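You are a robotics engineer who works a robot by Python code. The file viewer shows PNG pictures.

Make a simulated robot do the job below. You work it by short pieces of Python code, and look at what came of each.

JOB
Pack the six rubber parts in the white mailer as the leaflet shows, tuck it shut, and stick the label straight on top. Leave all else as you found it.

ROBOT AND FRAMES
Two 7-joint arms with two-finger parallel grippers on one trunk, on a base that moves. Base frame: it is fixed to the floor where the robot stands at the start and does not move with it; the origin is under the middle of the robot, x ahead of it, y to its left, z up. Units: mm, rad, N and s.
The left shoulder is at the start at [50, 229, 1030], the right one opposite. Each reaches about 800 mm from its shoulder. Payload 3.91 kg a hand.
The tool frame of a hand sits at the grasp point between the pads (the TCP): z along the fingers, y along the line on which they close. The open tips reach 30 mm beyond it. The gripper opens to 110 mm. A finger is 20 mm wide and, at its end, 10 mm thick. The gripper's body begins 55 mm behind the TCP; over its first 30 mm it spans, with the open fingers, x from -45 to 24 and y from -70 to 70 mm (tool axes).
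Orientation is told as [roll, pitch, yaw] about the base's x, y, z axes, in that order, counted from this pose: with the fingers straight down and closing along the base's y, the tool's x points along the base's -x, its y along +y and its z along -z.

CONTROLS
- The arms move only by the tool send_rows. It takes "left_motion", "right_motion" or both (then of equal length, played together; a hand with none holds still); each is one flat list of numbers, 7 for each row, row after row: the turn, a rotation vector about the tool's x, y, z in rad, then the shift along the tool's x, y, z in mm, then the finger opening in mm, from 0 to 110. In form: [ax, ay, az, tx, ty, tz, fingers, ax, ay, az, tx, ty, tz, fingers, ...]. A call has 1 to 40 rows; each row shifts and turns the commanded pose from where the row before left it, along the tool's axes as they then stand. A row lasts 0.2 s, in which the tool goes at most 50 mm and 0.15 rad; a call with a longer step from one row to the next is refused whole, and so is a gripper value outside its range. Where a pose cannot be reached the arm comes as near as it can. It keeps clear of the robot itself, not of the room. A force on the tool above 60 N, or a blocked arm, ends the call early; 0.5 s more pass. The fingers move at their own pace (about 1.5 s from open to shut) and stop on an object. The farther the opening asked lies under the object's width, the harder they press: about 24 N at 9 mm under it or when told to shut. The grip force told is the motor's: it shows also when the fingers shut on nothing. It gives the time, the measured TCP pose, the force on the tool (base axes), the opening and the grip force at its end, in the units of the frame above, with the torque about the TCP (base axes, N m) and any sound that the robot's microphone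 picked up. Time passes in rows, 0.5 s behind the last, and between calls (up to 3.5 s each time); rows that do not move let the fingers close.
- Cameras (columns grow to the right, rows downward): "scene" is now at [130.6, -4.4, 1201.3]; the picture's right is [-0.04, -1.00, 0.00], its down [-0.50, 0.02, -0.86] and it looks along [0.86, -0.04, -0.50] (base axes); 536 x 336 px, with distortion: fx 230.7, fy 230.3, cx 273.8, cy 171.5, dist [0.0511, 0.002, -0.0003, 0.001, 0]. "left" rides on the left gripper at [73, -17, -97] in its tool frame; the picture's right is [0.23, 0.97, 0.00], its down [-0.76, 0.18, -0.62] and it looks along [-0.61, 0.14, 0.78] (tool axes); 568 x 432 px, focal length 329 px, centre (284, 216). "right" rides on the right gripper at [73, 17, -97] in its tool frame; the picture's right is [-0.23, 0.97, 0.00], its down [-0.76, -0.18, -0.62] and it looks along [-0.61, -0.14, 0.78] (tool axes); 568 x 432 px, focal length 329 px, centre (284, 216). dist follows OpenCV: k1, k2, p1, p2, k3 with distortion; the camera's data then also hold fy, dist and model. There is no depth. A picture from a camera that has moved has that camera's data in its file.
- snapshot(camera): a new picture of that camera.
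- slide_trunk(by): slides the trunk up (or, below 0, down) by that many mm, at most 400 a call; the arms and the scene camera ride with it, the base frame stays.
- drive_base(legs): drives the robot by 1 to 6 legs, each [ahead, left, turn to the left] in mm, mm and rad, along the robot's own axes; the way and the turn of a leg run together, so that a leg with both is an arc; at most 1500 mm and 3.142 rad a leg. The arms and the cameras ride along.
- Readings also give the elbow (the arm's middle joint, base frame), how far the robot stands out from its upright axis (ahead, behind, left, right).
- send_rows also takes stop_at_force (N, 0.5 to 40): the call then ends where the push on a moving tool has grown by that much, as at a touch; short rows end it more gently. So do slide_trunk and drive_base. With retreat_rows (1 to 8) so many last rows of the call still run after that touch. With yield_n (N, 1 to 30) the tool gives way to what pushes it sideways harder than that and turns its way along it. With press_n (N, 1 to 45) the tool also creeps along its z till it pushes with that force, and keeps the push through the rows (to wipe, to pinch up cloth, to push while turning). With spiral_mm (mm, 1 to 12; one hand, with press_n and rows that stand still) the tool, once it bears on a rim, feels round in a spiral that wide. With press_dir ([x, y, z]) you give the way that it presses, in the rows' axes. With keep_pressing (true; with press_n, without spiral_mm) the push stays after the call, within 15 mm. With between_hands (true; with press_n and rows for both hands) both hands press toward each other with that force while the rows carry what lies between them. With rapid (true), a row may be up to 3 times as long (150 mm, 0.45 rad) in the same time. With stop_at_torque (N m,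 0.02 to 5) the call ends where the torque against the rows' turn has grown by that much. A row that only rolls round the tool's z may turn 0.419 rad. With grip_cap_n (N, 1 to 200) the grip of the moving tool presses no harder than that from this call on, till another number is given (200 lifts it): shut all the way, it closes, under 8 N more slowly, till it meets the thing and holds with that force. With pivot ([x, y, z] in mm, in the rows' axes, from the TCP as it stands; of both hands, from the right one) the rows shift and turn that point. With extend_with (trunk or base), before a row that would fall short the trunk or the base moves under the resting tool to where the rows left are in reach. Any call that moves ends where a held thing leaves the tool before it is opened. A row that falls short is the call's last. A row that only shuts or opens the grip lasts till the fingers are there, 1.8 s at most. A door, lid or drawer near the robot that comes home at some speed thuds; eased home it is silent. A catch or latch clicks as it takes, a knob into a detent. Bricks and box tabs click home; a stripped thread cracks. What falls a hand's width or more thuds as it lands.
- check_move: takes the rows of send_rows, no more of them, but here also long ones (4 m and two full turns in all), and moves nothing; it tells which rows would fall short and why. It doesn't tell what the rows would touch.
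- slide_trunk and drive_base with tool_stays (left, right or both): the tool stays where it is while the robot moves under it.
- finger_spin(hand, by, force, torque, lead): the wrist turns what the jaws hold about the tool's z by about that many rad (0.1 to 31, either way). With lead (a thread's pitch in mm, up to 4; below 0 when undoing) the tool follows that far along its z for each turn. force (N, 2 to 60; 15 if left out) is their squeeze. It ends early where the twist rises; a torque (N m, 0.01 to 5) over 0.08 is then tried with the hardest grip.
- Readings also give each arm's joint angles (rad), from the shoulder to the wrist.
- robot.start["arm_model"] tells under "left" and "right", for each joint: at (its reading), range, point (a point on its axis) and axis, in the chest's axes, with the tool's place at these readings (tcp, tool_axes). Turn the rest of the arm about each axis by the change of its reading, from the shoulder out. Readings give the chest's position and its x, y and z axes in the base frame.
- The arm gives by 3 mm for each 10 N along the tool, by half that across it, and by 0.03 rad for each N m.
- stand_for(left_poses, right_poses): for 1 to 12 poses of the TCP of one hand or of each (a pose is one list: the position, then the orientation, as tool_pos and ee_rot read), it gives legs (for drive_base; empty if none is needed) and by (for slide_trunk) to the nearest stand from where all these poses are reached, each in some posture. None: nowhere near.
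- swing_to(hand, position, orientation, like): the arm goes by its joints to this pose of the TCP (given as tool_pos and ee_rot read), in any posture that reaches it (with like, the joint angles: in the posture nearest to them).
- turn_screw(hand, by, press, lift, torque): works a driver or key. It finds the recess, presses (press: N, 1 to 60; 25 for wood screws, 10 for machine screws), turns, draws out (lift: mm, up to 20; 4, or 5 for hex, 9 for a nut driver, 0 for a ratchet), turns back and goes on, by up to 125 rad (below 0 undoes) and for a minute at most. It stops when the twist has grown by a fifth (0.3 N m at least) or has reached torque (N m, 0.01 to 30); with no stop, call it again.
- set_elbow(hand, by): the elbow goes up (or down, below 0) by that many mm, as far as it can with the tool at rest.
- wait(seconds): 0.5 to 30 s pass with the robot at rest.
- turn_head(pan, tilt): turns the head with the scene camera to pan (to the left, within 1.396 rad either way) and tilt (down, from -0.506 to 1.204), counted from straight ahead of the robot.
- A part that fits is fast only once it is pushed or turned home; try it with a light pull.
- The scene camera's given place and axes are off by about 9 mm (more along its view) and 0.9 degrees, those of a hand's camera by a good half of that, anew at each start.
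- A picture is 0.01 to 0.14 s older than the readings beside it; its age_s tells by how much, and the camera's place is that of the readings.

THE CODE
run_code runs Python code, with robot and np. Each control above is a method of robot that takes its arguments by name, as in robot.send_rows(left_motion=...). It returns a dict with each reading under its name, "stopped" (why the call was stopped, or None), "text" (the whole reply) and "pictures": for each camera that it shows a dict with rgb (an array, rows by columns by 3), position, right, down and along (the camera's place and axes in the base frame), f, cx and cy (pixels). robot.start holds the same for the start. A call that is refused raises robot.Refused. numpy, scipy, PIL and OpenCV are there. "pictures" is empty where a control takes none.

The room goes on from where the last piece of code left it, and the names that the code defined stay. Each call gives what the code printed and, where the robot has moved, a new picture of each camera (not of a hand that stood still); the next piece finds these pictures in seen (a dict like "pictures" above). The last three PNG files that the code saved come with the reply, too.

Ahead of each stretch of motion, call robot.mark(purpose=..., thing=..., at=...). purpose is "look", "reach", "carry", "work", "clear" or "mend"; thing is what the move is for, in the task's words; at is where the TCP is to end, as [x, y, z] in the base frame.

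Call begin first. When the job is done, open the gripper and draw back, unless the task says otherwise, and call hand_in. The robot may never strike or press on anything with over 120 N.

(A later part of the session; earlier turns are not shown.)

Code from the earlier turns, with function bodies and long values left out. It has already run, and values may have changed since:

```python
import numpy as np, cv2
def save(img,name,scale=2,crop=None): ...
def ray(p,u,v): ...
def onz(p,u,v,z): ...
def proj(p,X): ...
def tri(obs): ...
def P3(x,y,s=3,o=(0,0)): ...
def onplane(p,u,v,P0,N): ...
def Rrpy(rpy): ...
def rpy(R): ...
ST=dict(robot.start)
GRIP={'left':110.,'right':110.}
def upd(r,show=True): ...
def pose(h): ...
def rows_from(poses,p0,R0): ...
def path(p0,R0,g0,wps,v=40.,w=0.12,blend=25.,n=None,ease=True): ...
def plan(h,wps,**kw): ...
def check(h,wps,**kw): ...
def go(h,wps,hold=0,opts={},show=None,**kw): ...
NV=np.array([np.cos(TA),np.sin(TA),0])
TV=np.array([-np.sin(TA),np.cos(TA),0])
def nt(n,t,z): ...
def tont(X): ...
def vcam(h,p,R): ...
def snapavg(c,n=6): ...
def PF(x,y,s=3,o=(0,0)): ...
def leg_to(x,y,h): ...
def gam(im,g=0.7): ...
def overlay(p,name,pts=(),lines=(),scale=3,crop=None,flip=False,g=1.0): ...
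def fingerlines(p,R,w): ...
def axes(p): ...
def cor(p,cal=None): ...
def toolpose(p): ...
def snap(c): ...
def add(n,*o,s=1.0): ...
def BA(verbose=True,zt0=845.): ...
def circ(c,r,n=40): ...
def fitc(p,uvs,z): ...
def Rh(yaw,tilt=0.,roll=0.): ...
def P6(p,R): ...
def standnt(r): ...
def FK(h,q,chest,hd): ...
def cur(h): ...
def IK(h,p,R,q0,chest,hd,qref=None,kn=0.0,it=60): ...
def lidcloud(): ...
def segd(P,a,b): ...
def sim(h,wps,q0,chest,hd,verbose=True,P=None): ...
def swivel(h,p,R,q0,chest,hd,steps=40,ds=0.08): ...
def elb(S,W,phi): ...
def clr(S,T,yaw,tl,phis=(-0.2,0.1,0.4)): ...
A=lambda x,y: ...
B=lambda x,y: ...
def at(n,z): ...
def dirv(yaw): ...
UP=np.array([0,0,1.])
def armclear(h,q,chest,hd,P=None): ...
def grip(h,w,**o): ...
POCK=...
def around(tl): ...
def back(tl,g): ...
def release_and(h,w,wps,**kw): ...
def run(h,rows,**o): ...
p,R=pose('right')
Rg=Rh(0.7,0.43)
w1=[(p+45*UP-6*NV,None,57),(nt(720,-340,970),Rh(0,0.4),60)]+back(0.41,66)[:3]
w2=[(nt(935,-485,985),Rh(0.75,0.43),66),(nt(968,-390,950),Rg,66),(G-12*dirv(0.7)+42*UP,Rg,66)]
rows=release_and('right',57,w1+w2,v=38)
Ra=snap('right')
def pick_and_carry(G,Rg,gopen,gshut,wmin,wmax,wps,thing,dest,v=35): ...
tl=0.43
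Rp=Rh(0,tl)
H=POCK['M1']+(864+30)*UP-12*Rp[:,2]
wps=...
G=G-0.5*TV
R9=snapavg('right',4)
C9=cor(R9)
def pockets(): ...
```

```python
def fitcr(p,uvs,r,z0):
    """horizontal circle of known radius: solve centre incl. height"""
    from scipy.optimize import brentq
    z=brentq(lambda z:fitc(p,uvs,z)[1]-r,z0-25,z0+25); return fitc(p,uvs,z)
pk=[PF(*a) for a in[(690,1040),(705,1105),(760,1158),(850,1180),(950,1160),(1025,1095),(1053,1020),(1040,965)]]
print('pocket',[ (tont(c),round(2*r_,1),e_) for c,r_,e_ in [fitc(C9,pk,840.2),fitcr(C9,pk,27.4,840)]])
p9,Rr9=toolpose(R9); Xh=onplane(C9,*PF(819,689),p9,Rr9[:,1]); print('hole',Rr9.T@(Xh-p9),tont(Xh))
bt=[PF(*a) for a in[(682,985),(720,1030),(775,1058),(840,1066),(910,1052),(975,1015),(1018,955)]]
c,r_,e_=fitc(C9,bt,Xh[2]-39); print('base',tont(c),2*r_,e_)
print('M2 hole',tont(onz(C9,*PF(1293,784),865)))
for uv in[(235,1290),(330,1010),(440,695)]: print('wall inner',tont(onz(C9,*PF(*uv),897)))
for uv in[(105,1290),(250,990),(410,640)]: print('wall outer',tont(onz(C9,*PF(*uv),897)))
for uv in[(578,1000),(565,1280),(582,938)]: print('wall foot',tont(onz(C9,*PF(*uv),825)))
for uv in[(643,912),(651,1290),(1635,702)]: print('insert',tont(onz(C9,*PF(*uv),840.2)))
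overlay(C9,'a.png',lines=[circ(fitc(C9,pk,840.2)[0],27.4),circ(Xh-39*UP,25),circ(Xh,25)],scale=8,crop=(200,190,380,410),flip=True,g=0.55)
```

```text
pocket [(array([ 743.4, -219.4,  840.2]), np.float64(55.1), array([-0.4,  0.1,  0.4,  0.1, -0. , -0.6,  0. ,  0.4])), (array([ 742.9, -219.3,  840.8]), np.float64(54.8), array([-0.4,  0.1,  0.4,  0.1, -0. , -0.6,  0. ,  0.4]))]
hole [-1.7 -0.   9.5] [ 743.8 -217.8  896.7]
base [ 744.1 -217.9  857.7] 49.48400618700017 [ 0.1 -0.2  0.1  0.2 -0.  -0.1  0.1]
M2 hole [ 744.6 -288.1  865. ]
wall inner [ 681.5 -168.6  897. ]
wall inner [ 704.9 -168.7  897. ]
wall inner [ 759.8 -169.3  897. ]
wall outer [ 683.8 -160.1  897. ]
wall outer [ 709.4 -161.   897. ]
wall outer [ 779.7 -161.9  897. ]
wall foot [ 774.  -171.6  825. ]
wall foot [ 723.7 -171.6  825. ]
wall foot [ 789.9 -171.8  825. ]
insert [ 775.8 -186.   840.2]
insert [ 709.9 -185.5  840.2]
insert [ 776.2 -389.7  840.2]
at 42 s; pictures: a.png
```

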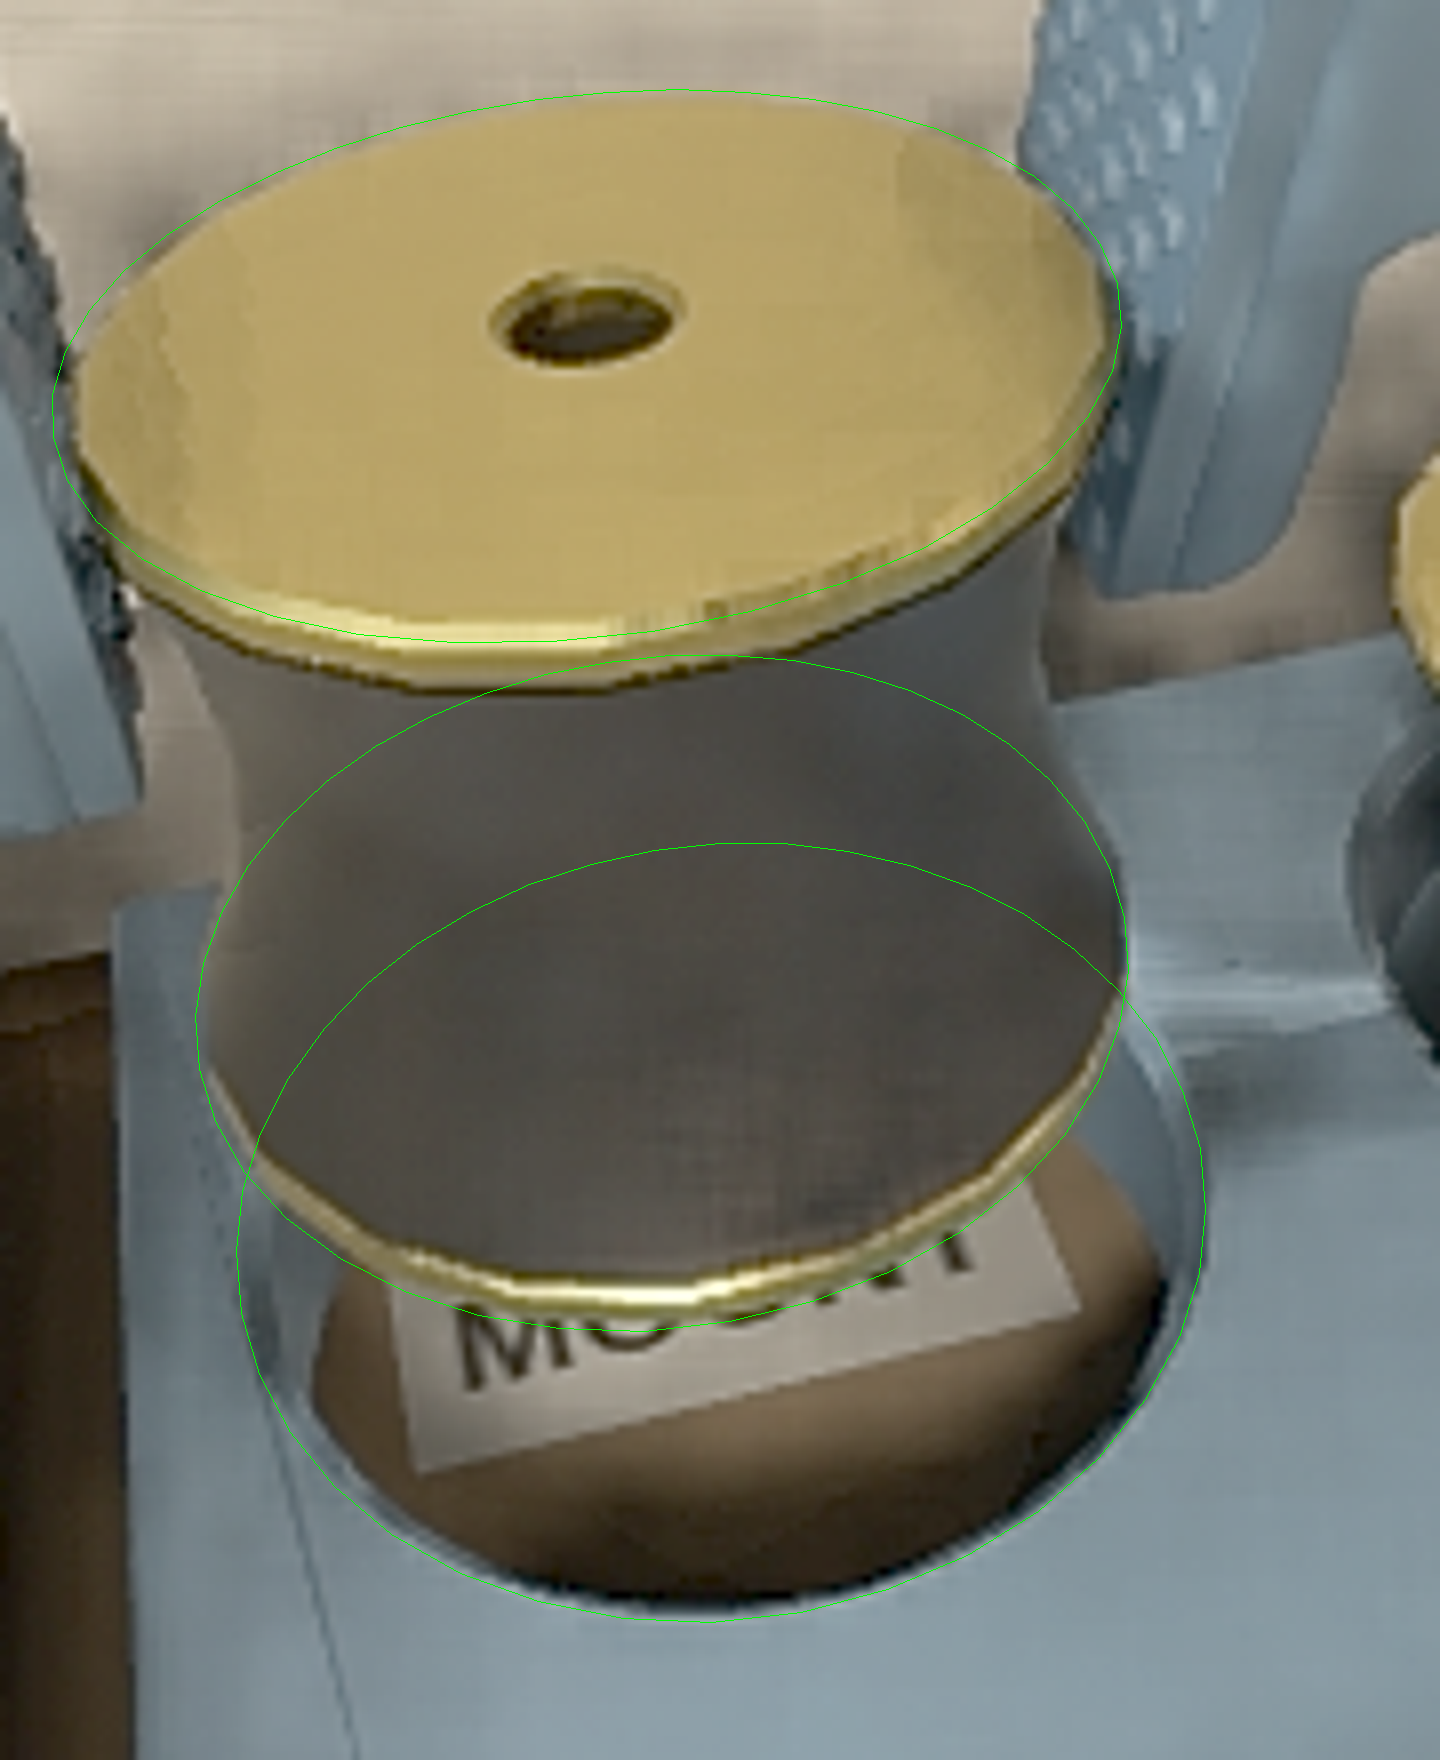

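```python
def seat(d,drop,thing,total,nstill=6,f=7):
    p,R=pose('right'); dn=[float(a) for a in R.T@(-UP)]; g=GRIP['right']
    rows=rows_from([(p+d*0.7-drop*0.4*UP,R,g),(p+d-drop*0.8*UP,R,g),(p+d-drop*UP,R,g)],p,R)+[0,0,0,0,0,0,g]*nstill
    robot.mark(purpose="carry",thing=thing,at=list(p+d-total*UP))
    r=upd(robot.send_rows(right_motion=rows,press_n=f,press_dir=dn),'right')
    print('went',tont(np.array(ST['right_tool_pos'])-p),tont(ST['right_tool_pos']),r['stopped'],'torque nt',tont(ST['right_wrist_torque'])*1000)
    return r
seat(nt(-1.4,-1.5,0),9,"second rubber mount",32)
save(gam(snap('right')['rgb'][::-1,::-1],0.6),'a.png',2)
```

```text
time_s: 43.7
right_tool_pos: [765.2, 77.7, 874.6]
right_ee_rot: [0.003, -0.438, 0.393]
right_contact_force: [0.9, -0.3, 6.5]
right_mean force: [0.68, 0.29, -0.14]
right_wrist_torque: [-0.06, 0.06, 0.02]
right_gripper_width: 48.2
right_gripper_force: 23.1
right_joint angles: [1.25, 0.042, -1.719, 1.358, -2.267, 1.515, -1.164]
right joints allow a turn about the tool's z of: [4.538, -1.92]
robot x, y, heading: [492.9, -326.1, 0.942]
chest position: [493.3, -330.7, 1217.6]
went [ -1.1  -1.4 -30.4] [ 737.3 -219.1  874.6] None torque nt [-32.7  78.3  20. ]
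at 44 s; pictures: scene, right, a.png
```

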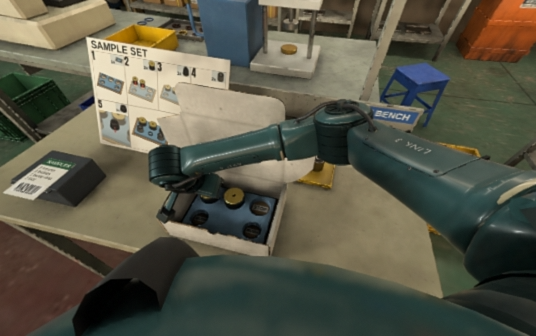

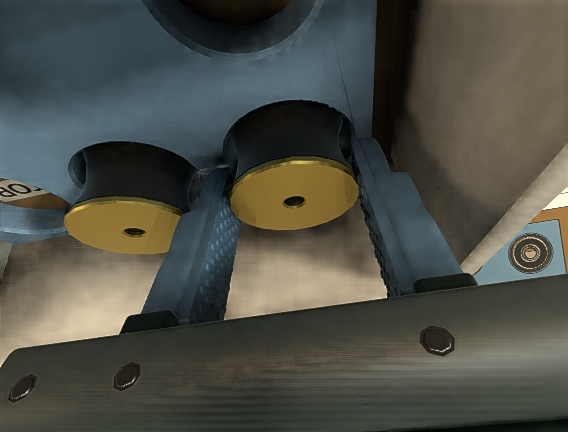

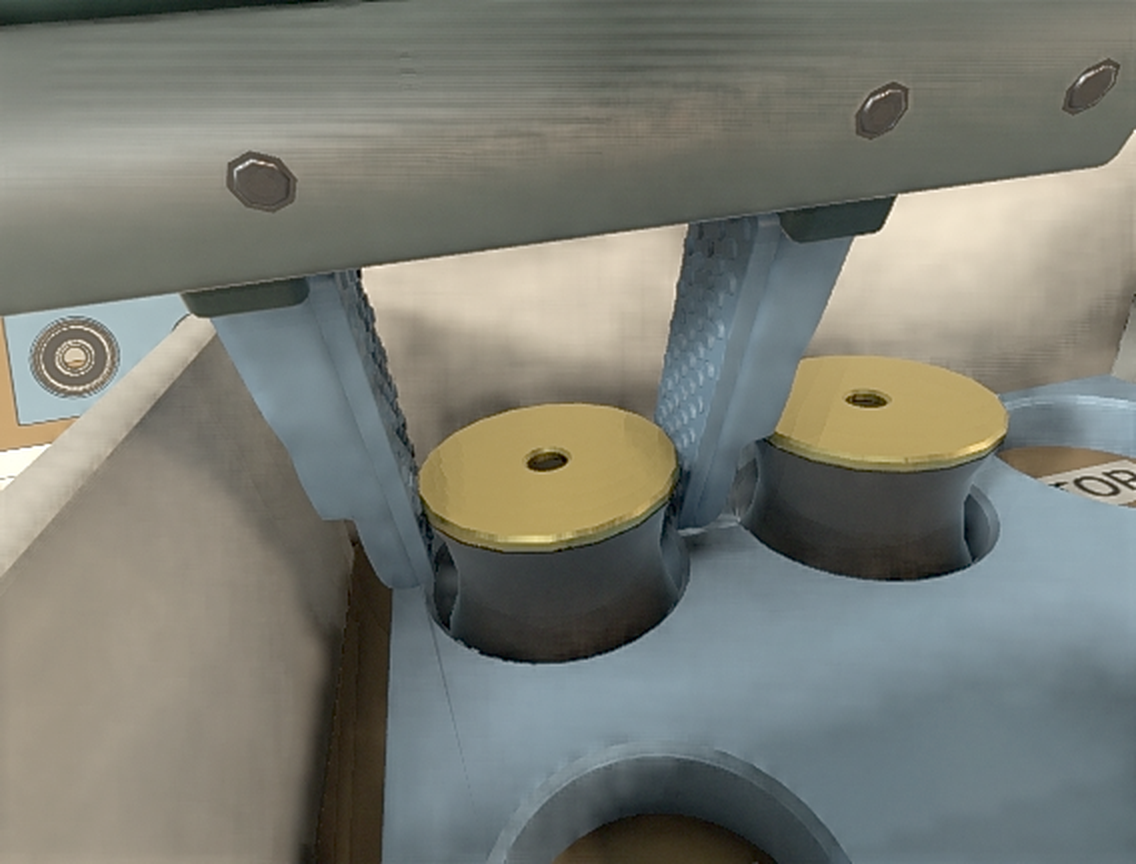

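```python
p,R=pose('right'); tl=0.4
Rg=Rh(0.7,tl); G=at('st',871)-8*dirv(0.7)
w1=[(p+50*UP-6*NV,R,56),(nt(718,-310,975),Rh(0,0.42),60)]+back(0.41,66)[:3]
w2=[(nt(935,-535,985),Rh(0.65,tl),68),(G-16*dirv(0.7)+52*UP,Rg,68)]
sim('right',w1+w2+[(G,Rg,66)],*cur('right'))
rows=release_and('right',55,w1+w2,v=38)
if rows:
    robot.mark(purpose="reach",thing="rubber bump stop",at=list(G))
    run('right',rows); print(tont(w2[-1][0]))
    Rc=snap('right'); overlay(cor(Rc),'a.png',lines=[circ(at('st',879.5),10),circ(at('st',825.5),26)],scale=3,flip=True,g=0.7)
```

```text
[ 731.3 -219.1  924.6] err 0 0.00 [1.33, 0.05, -1.66, 1.44, -2.21, 1.61, -1.16] elbow [ 747.5 -501.2 1140.5] {'upper': 44, 'fore': 22, 'wrist': 63, 'hand': 51, 'body': 44, 'cam': 143, 'part': 25, 'fing': 34}
[ 718. -310.  975.] err 0 0.00 [1.38, 0.32, -1.6, 1.9, -2.13, 1.76, -1.03] elbow [ 785.4 -573.2 1161.1] {'upper': 63, 'fore': 23, 'wrist': 70, 'hand': 58, 'body': 53, 'cam': 151, 'part': 32, 'fing': 42}
[ 724. -440.  995.] err 0 0.00 [1.41, 0.77, -1.61, 2.36, -2.13, 1.73, -1.13] elbow [ 797.7 -710.1 1179.5] {'upper': 124, 'fore': 53, 'wrist': 82, 'hand': 61, 'body': 53, 'cam': 152, 'part': 33, 'fing': 39}
[ 772. -530. 1020.] err 0 0.00 [1.48, 1.26, -1.58, 2.48, -2.07, 1.5, -1.65] elbow [ 740.4 -850.1 1207.4] {'upper': 258, 'fore': 106, 'wrist': 87, 'hand': 55, 'body': 45, 'cam': 129, 'part': 16, 'fing': 19}
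[ 850. -545. 1018.] err 0 0.00 [1.49, 1.37, -1.58, 2.24, -1.98, 1.27, -2.16] elbow [ 719.8 -874.6 1210.9] {'upper': 323, 'fore': 132, 'wrist': 135, 'hand': 63, 'body': 32, 'cam': 104, 'part': 47, 'fing': 23}
[ 935. -535.  985.] err 0 0.00 [1.45, 1.25, -1.61, 1.86, -1.88, 1.09, -2.55] elbow [ 743.1 -846.1 1202.3] {'upper': 313, 'fore': 131, 'wrist': 114, 'hand': 76, 'body': 36, 'cam': 93, 'part': 91, 'fing': 61}
[ 995.2 -478.   923. ] err 0 0.00 [1.36, 0.96, -1.64, 1.46, -1.84, 0.95, -2.7] elbow [ 781.4 -770.1 1175. ] {'upper': 261, 'fore': 118, 'wrist': 90, 'hand': 106, 'body': 77, 'cam': 92, 'part': 149, 'fing': 116}
[1007.4 -467.7  871. ] err 0 0.00 [1.27, 0.86, -1.66, 1.3, -1.84, 0.84, -2.74] elbow [ 785.7 -743.3 1151.7] {'upper': 234, 'fore': 111, 'wrist': 88, 'hand': 119, 'body': 121, 'cam': 99, 'part': 193, 'fing': 157}
20 every row is in reach
time_s: 48.7
right_tool_pos: [1104.3, -65.6, 919.8]
right_ee_rot: [0.002, -0.388, 1.089]
right_contact_force: [-0.2, -0.4, -0.2]
right_wrist_torque: [0.02, 0.02, 0.03]
right_gripper_width: 67.4
right_gripper_force: 0.0
right_joint angles: [1.344, 0.963, -1.63, 1.445, -1.829, 0.951, -2.719]
right joints allow a turn about the tool's z of: [5.76, -0.175]
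robot x, y, heading: [492.8, -326.1, 0.942]
chest position: [494.0, -328.7, 1217.7]
[ 996.4 -480.5  919.8]
[ 995.2 -478.   923. ]
at 49 s; pictures: scene, right, a.png
```

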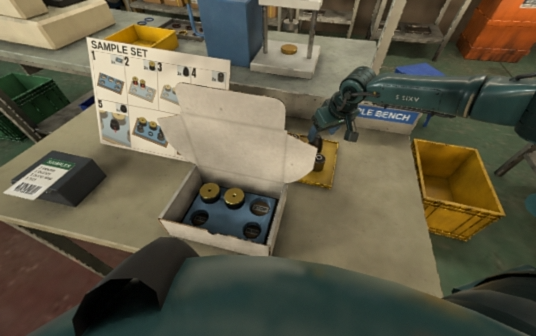

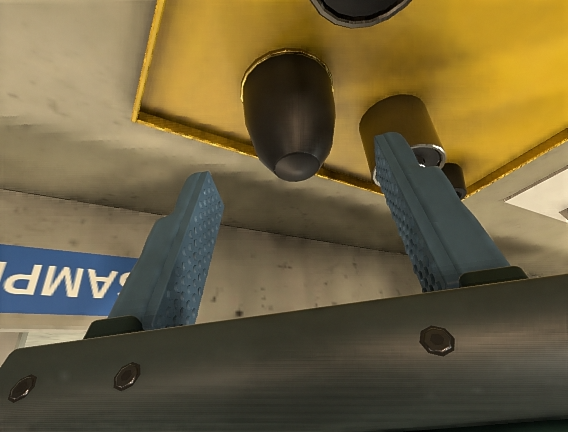

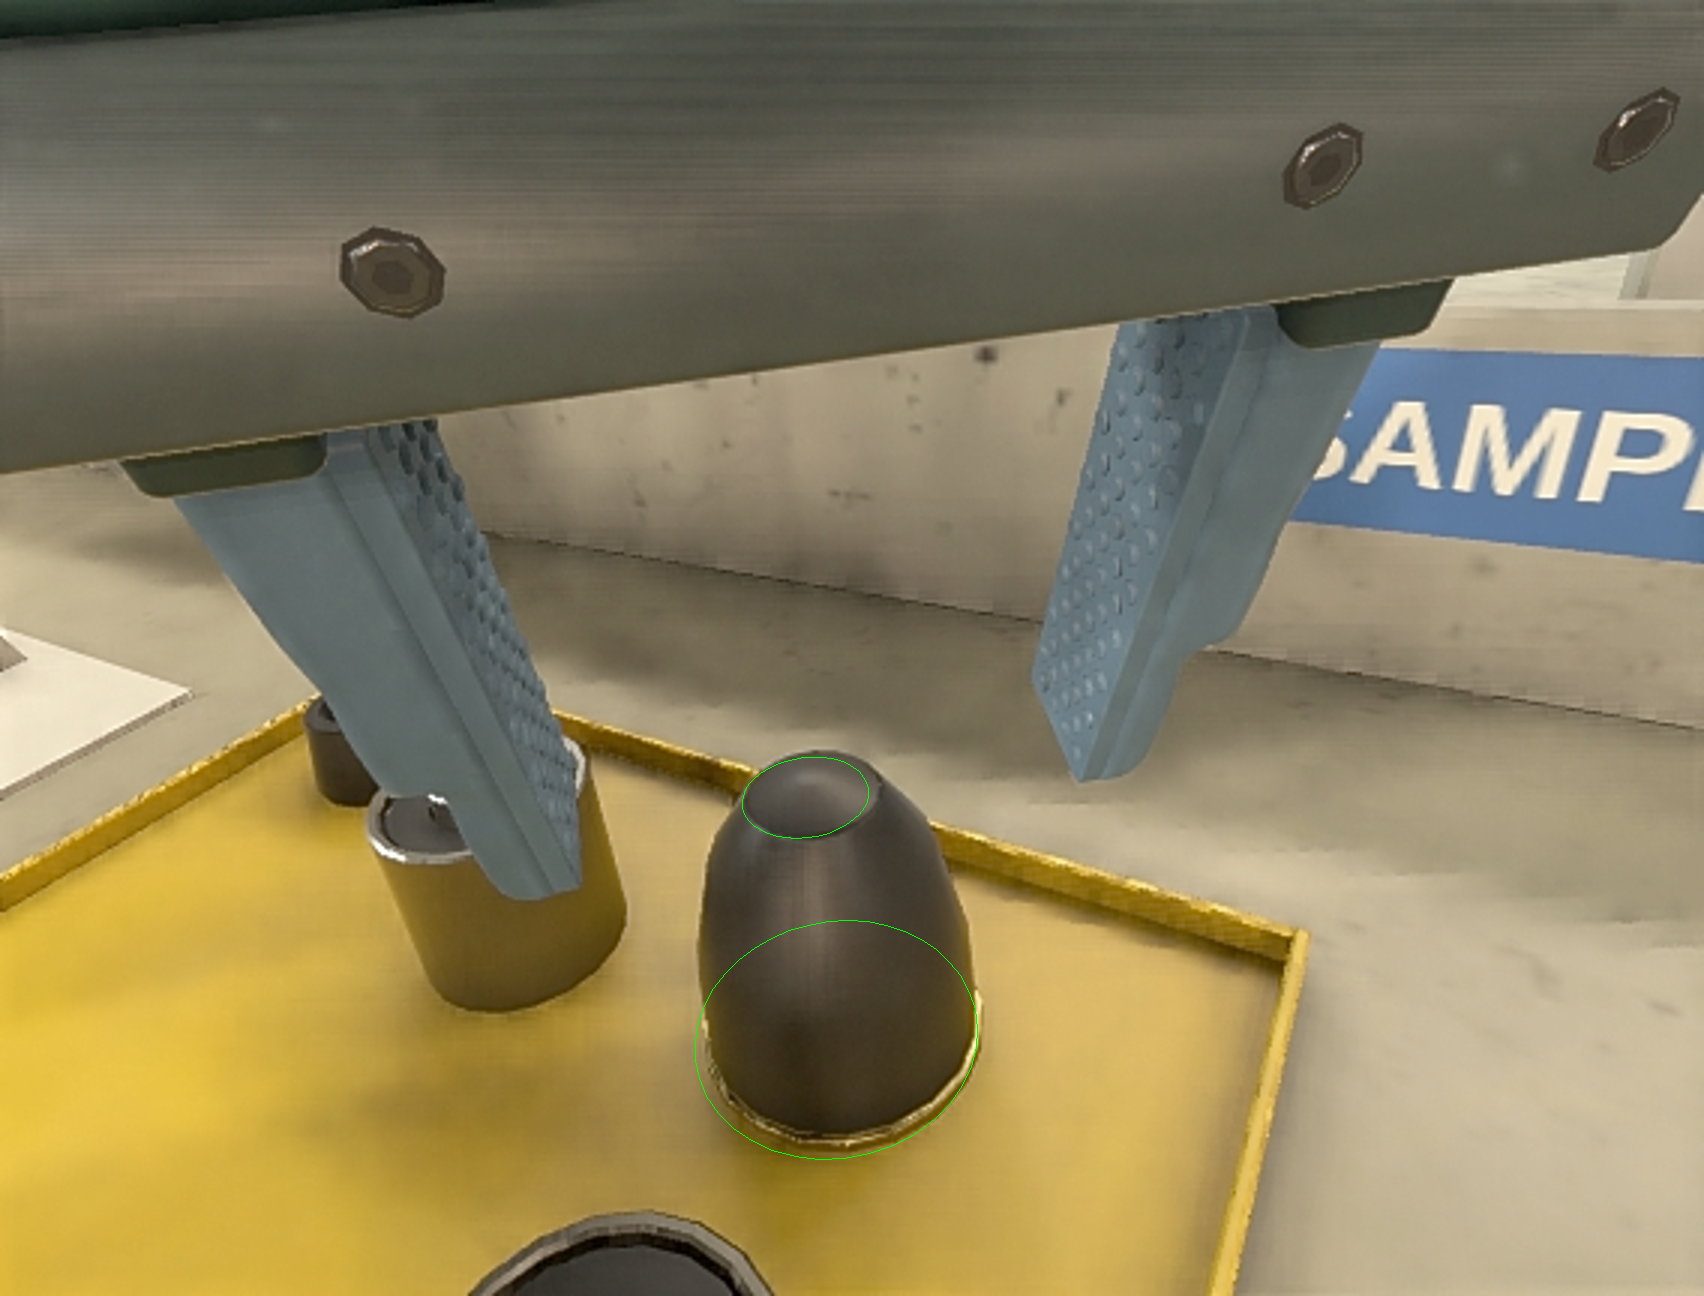

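```python
G=G+nt(0.8,-0.9,0.5); Rp=Rh(0,tl); H=POCK['ST']+nt(-8,-0.7,871+28)
wps=[(G+55*UP-8*dirv(0.7),Rg,None),(nt(935,-525,990),Rh(0.65,tl),None)]+around(tl)[1:]+[(H+62*UP-8*NV-8*TV,Rp,None),(H,Rp,None)]
sim('right',wps,*cur('right'))
Rb=pick_and_carry(G,Rg,64,36,40,52,wps,"rubber bump stop",H-28*UP)
R10=snapavg('right',4); C10=cor(R10)
overlay(C10,'a.png',lines=pockets(),scale=3,flip=True,g=0.6)
```

```text
[1002.1 -473.7  926.5] err 0 0.00 [1.36, 0.95, -1.62, 1.43, -1.83, 0.96, -2.72] elbow [ 784.3 -764.4 1174.9] {'upper': 257, 'fore': 124, 'wrist': 97, 'hand': 127, 'body': 121, 'cam': 100, 'part': 190, 'fing': 158}
[ 935. -525.  990.] err 0 0.00 [1.46, 1.23, -1.6, 1.87, -1.88, 1.11, -2.53] elbow [ 748.3 -839.3 1203.1] {'upper': 278, 'fore': 121, 'wrist': 93, 'hand': 99, 'body': 65, 'cam': 88, 'part': 133, 'fing': 100}
[ 850. -545. 1018.] err 0 0.00 [1.5, 1.37, -1.59, 2.24, -1.96, 1.28, -2.16] elbow [ 720.6 -873.6 1211.6] {'upper': 316, 'fore': 129, 'wrist': 114, 'hand': 73, 'body': 35, 'cam': 87, 'part': 73, 'fing': 47}
[ 772. -530. 1020.] err 0 0.00 [1.49, 1.27, -1.59, 2.49, -2.06, 1.49, -1.65] elbow [ 740.9 -849.7 1208.8] {'upper': 315, 'fore': 131, 'wrist': 127, 'hand': 63, 'body': 31, 'cam': 111, 'part': 36, 'fing': 19}
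[ 724. -440.  995.] err 0 0.00 [1.43, 0.77, -1.62, 2.37, -2.11, 1.72, -1.13] elbow [ 799.4 -709.9 1183.3] {'upper': 219, 'fore': 100, 'wrist': 83, 'hand': 55, 'body': 44, 'cam': 129, 'part': 16, 'fing': 20}
[ 726.8 -363.5  961. ] err 0 0.00 [1.37, 0.49, -1.64, 2.07, -2.15, 1.72, -1.02] elbow [ 797.8 -626.  1159.4] {'upper': 138, 'fore': 52, 'wrist': 68, 'hand': 55, 'body': 48, 'cam': 149, 'part': 32, 'fing': 40}
[ 734.8 -355.5  899. ] err 0 0.00 [1.27, 0.46, -1.73, 1.95, -2.28, 1.61, -1.03] elbow [ 790.2 -621.  1130.8] {'upper': 118, 'fore': 40, 'wrist': 58, 'hand': 47, 'body': 40, 'cam': 141, 'part': 25, 'fing': 34}
at [1005.6 -466.9  871. ] want [1008.2 -468.6  871.5] [-0.4, 0.5, 0.1]
19 every row is in reach
grip 46.8 23.3 [0.9, -0.2, 0.0] None
time_s: 55.0
right_tool_pos: [815.3, -47.4, 898.3]
right_ee_rot: [0.006, -0.391, 0.391]
right_contact_force: [0.3, -0.3, -1.0]
right_wrist_torque: [0.04, 0.09, -0.01]
right_gripper_width: 46.8
right_gripper_force: 23.6
right_joint angles: [1.271, 0.471, -1.724, 1.939, -2.274, 1.593, -1.047]
right joints allow a turn about the tool's z of: [4.538, -2.269]
robot x, y, heading: [492.8, -326.1, 0.942]
chest position: [494.0, -328.5, 1217.8]
[ 734.8 -355.5  899. ] [ 736.1 -353.8  898.3] {'upper': 119, 'fore': 38, 'wrist': 53, 'hand': 43, 'body': 36, 'cam': 137, 'part': 21, 'fing': 31}
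at 55 s; pictures: scene, right, a.png
```

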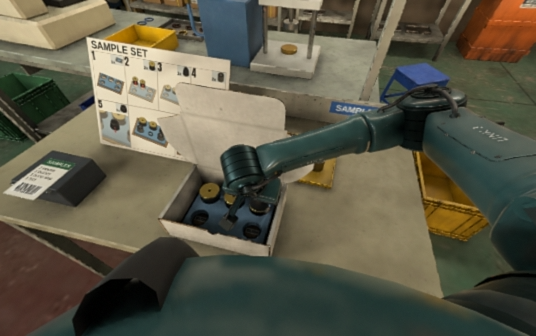

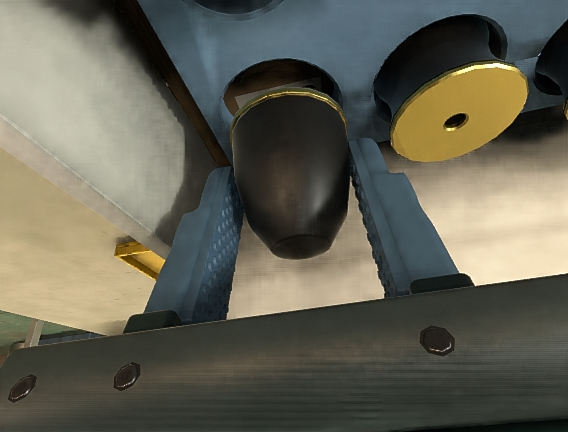

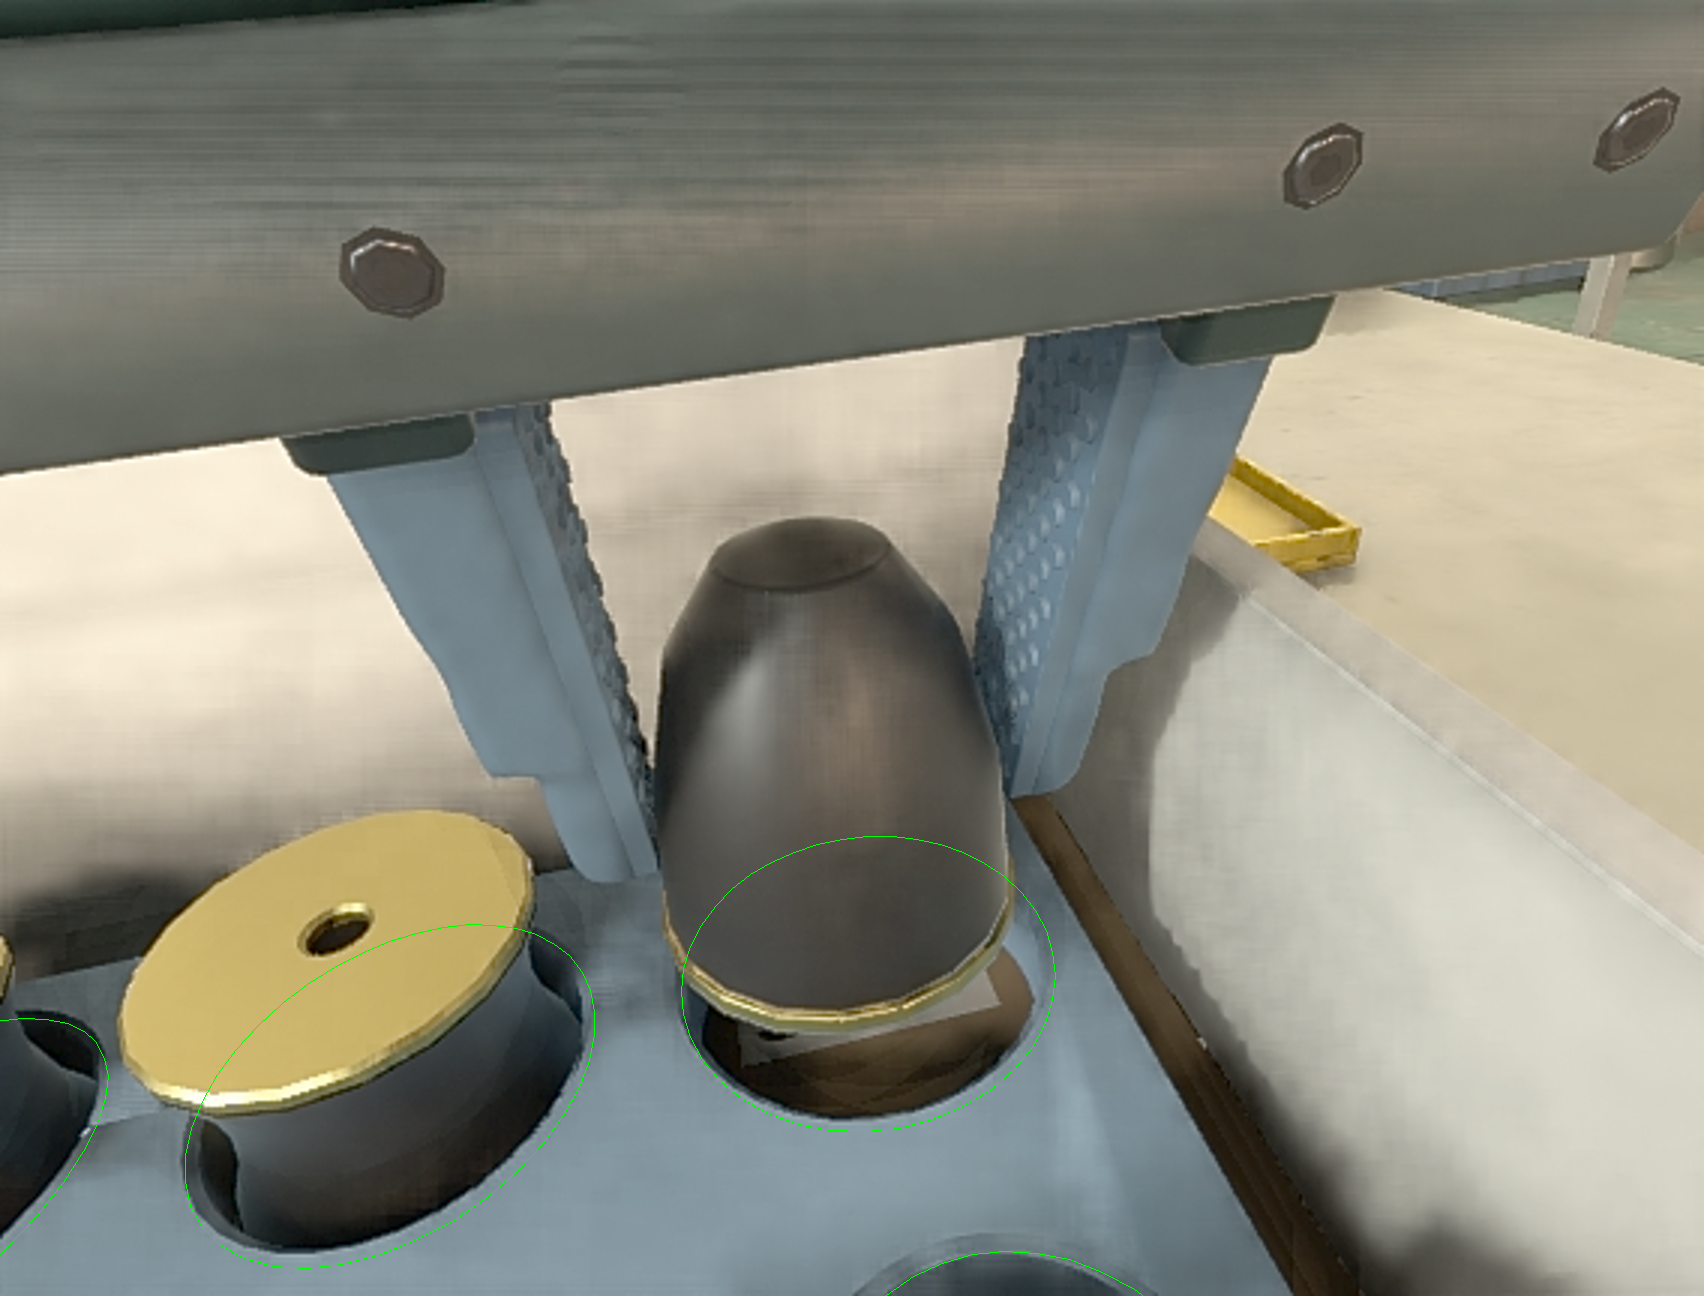

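```python
pk=[PF(*a) for a in[(677,990),(695,1058),(760,1110),(845,1126),(935,1110),(1015,1055),(1051,975),(1040,920)]]
print('pocket',[ (tont(c),round(2*r_,1),e_) for c,r_,e_ in [fitc(C10,pk,840.2),fitcr(C10,pk,28.3,840)]])
p10,Rr10=toolpose(R10); Xh=onplane(C10,*PF(802,555),p10,Rr10[:,1]); print('top',Rr10.T@(Xh-p10),tont(Xh))
pb,Rrb=toolpose(Rb); Xb=onplane(cor(Rb),*PF(802,555),pb,Rrb[:,1])
bt=[PF(*a) for a in[(668,945),(705,995),(765,1024),(835,1033),(905,1018),(970,982),(1010,925)]]
for z in(Xh[2]-54.5,): c,r_,e_=fitc(C10,bt,z); print('base',tont(c),2*r_,e_)
print(fitcr(C10,bt,25.6,853)[0]@np.array([NV,TV,UP]).T)
overlay(C10,'a.png',lines=[circ(fitc(C10,pk,840.2)[0],28.3),circ(Xh-54.5*UP,25.7),circ(Xh,10.5)],scale=7,crop=(200,160,380,390),flip=True,g=0.55)
```

```text
pocket [(array([ 744.1, -354.2,  840.2]), np.float64(57.1), array([-0.4,  0.3,  0.3, -0.1, -0.2, -0.2,  0.1,  0.1])), (array([ 743.2, -354.1,  841.1]), np.float64(56.6), array([-0.3,  0.3,  0.3, -0.1, -0.2, -0.2,  0.1,  0.1]))]
top [-10.1   0.   -6.3] [ 743.6 -352.4  908.2]
base [ 745.5 -352.3  853.7] 51.54010807660981 [ 0.1 -0.1 -0.1  0.1 -0.   0.1 -0. ]
[ 744.8 -352.3  854.4]
at 55 s; pictures: a.png
```

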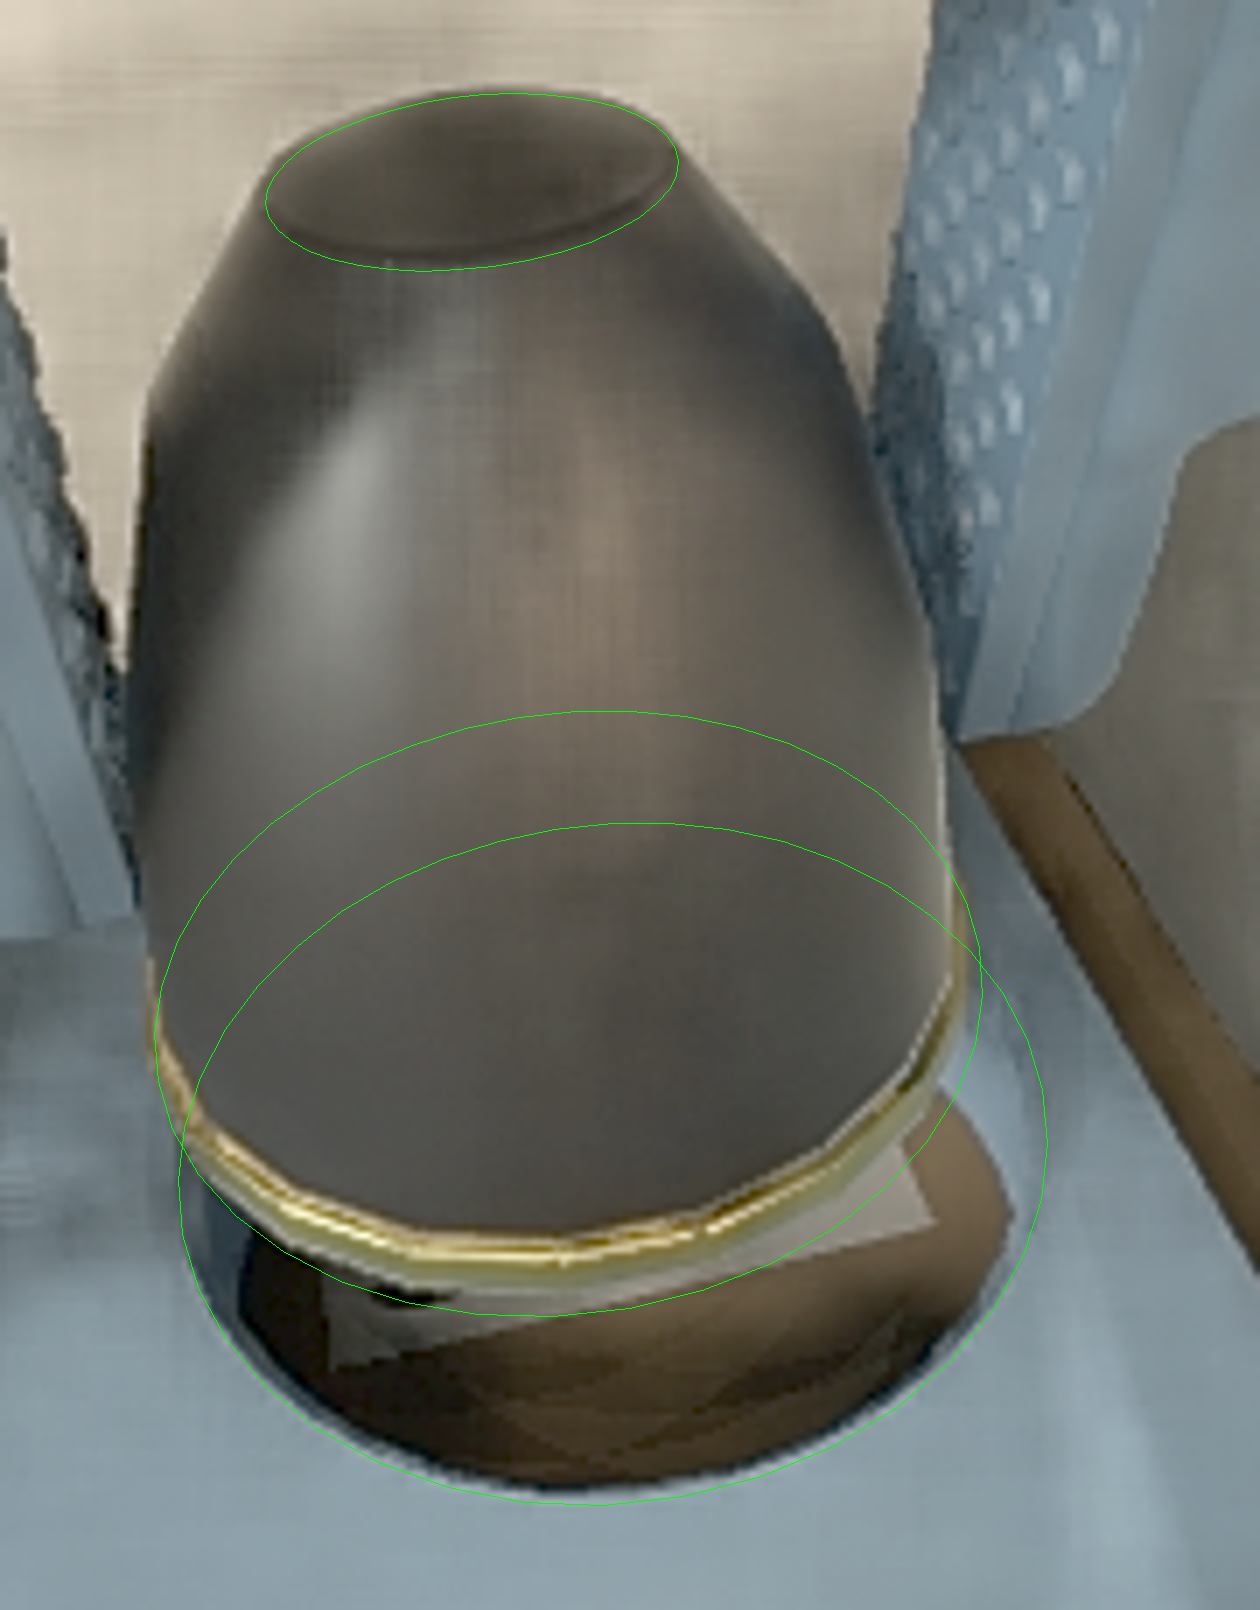

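```python
seat(nt(-1.7,-1.8,0),8,"rubber bump stop",28)
R11=snap('right')
save(gam(R11['rgb'][::-1,::-1],0.6),'a.png',2)
p11,Rr11=toolpose(R11); Xh=onplane(cor(R11),*PF(802,555),p11,Rr11[:,1]); print('top',tont(Xh))
```

```text
time_s: 57.0
right_tool_pos: [816.2, -49.5, 871.9]
right_ee_rot: [-0.002, -0.4, 0.394]
right_contact_force: [1.2, -1.8, 6.5]
right_mean force: [0.03, -0.25, 1.52]
right_wrist_torque: [-0.19, -0.13, -0.01]
right_gripper_width: 46.8
right_gripper_force: 24.0
right_joint angles: [1.227, 0.456, -1.763, 1.899, -2.33, 1.559, -1.035]
right joints allow a turn about the tool's z of: [4.538, -2.269]
robot x, y, heading: [492.8, -326.1, 0.942]
chest position: [493.6, -329.0, 1217.9]
went [  0.   -2.3 -26.4] [ 736.1 -356.1  871.9] None torque nt [-225.2  -48.   -10. ]
top [ 740.3 -353.9  880.9]
at 57 s; pictures: scene, right, a.png
```

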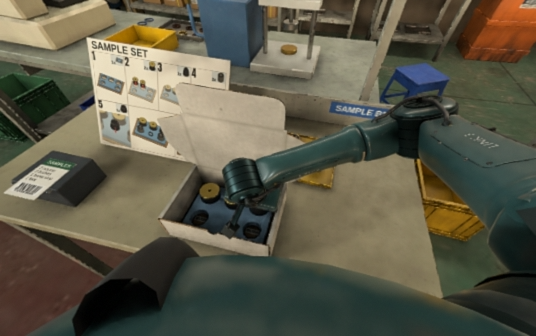

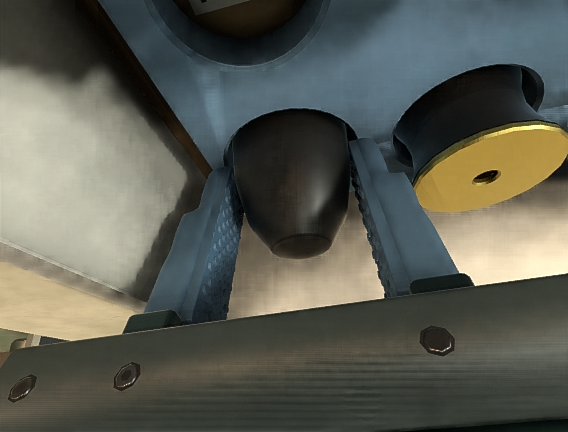

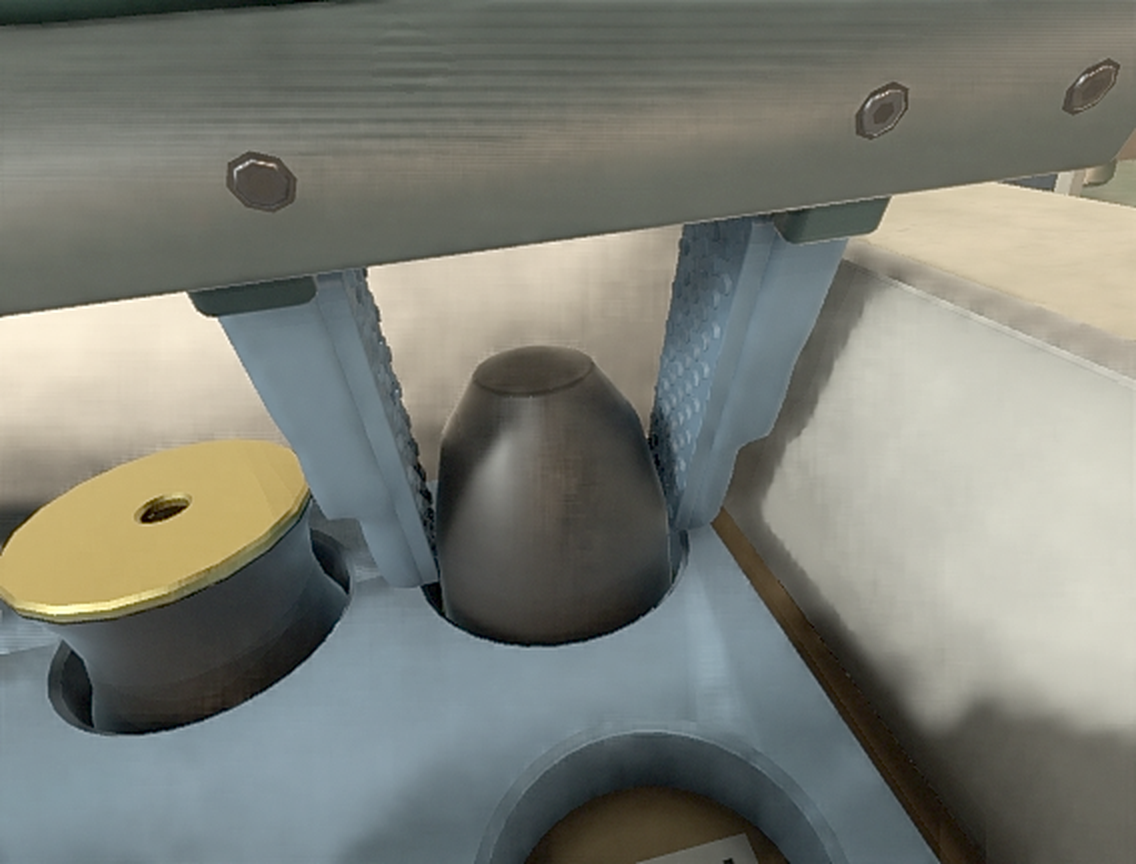

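```python
p,R=pose('right'); tl=0.3
Rg=Rh(0.6,tl); G=at('bR',872.5)-5*dirv(0.6)
w1=[(p+62*UP-6*NV,R,55),(nt(724,-375,975),Rh(0.03,0.38),58)]+back(0.35,60)[:3]
w2=[(G-16*dirv(0.6)+45*UP,Rg,58)]
w1[-1]=(nt(860,-548,1005),Rh(0.5,0.32),60)
sim('right',w1+w2+[(G,Rg,58)],*cur('right'))
rows=release_and('right',54,w1+w2,v=36)
if rows:
    robot.mark(purpose="reach",thing="rubber bush",at=list(G))
    run('right',rows); print(tont(w2[-1][0]))
    Rc=snap('right'); overlay(cor(Rc),'a.png',lines=[circ(at('bR',865),20.5),circ(at('bR',825.5),20.5)],scale=3,flip=True,g=0.7)
```

```text
[ 730.1 -356.1  933.9] err 0 0.00 [1.32, 0.47, -1.68, 2.01, -2.21, 1.68, -1.03] elbow [ 793.7 -620.9 1145.8] {'upper': 119, 'fore': 42, 'wrist': 59, 'hand': 49, 'body': 42, 'cam': 142, 'part': 26, 'fing': 36}
[ 724. -375.  975.] err 0 0.00 [1.39, 0.54, -1.62, 2.12, -2.11, 1.73, -1.05] elbow [ 799.7 -639.6 1166.1] {'upper': 139, 'fore': 52, 'wrist': 64, 'hand': 54, 'body': 46, 'cam': 148, 'part': 32, 'fing': 41}
[ 724. -440.  995.] err 0 0.00 [1.42, 0.79, -1.59, 2.35, -2.06, 1.7, -1.16] elbow [ 798.  -714.5 1182. ] {'upper': 187, 'fore': 77, 'wrist': 71, 'hand': 55, 'body': 48, 'cam': 149, 'part': 34, 'fing': 40}
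[ 772. -530. 1020.] err 0 0.00 [1.48, 1.26, -1.56, 2.45, -1.99, 1.5, -1.68] elbow [ 741.7 -848.1 1208. ] {'upper': 260, 'fore': 98, 'wrist': 79, 'hand': 52, 'body': 42, 'cam': 127, 'part': 16, 'fing': 20}
[ 860. -548. 1005.] err 0 0.00 [1.47, 1.34, -1.57, 2.15, -1.9, 1.3, -2.23] elbow [ 727.4 -865.6 1208.4] {'upper': 319, 'fore': 124, 'wrist': 125, 'hand': 59, 'body': 23, 'cam': 98, 'part': 42, 'fing': 20}
[ 916.6 -491.7  917.5] err 0 0.00 [1.34, 1.06, -1.65, 1.77, -1.96, 1.09, -2.38] elbow [ 770.7 -796.2 1177.3] {'upper': 279, 'fore': 64, 'wrist': 40, 'hand': 54, 'body': 18, 'cam': 45, 'part': 84, 'fing': 54}
[ 929.8 -482.7  872.5] err 0 0.00 [1.27, 0.98, -1.68, 1.63, -1.99, 1.0, -2.39] elbow [ 776.8 -775.2 1159. ] {'upper': 260, 'fore': 56, 'wrist': 28, 'hand': 58, 'body': 52, 'cam': 44, 'part': 119, 'fing': 85}
16 every row is in reach
time_s: 61.1
right_tool_pos: [1033.9, -108.6, 915.2]
right_ee_rot: [0.01, -0.294, 0.979]
right_contact_force: [0.1, 0.2, 0.2]
right_wrist_torque: [0.0, 0.04, -0.01]
right_gripper_width: 57.9
right_gripper_force: 0.0
right_joint angles: [1.325, 1.059, -1.648, 1.763, -1.953, 1.084, -2.375]
right joints allow a turn about the tool's z of: [6.109, -0.698]
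robot x, y, heading: [492.8, -326.1, 0.942]
chest position: [493.7, -329.3, 1219.2]
[ 915.  -493.5  915.2]
[ 916.6 -491.7  917.5]
at 61 s; pictures: scene, right, a.png
```

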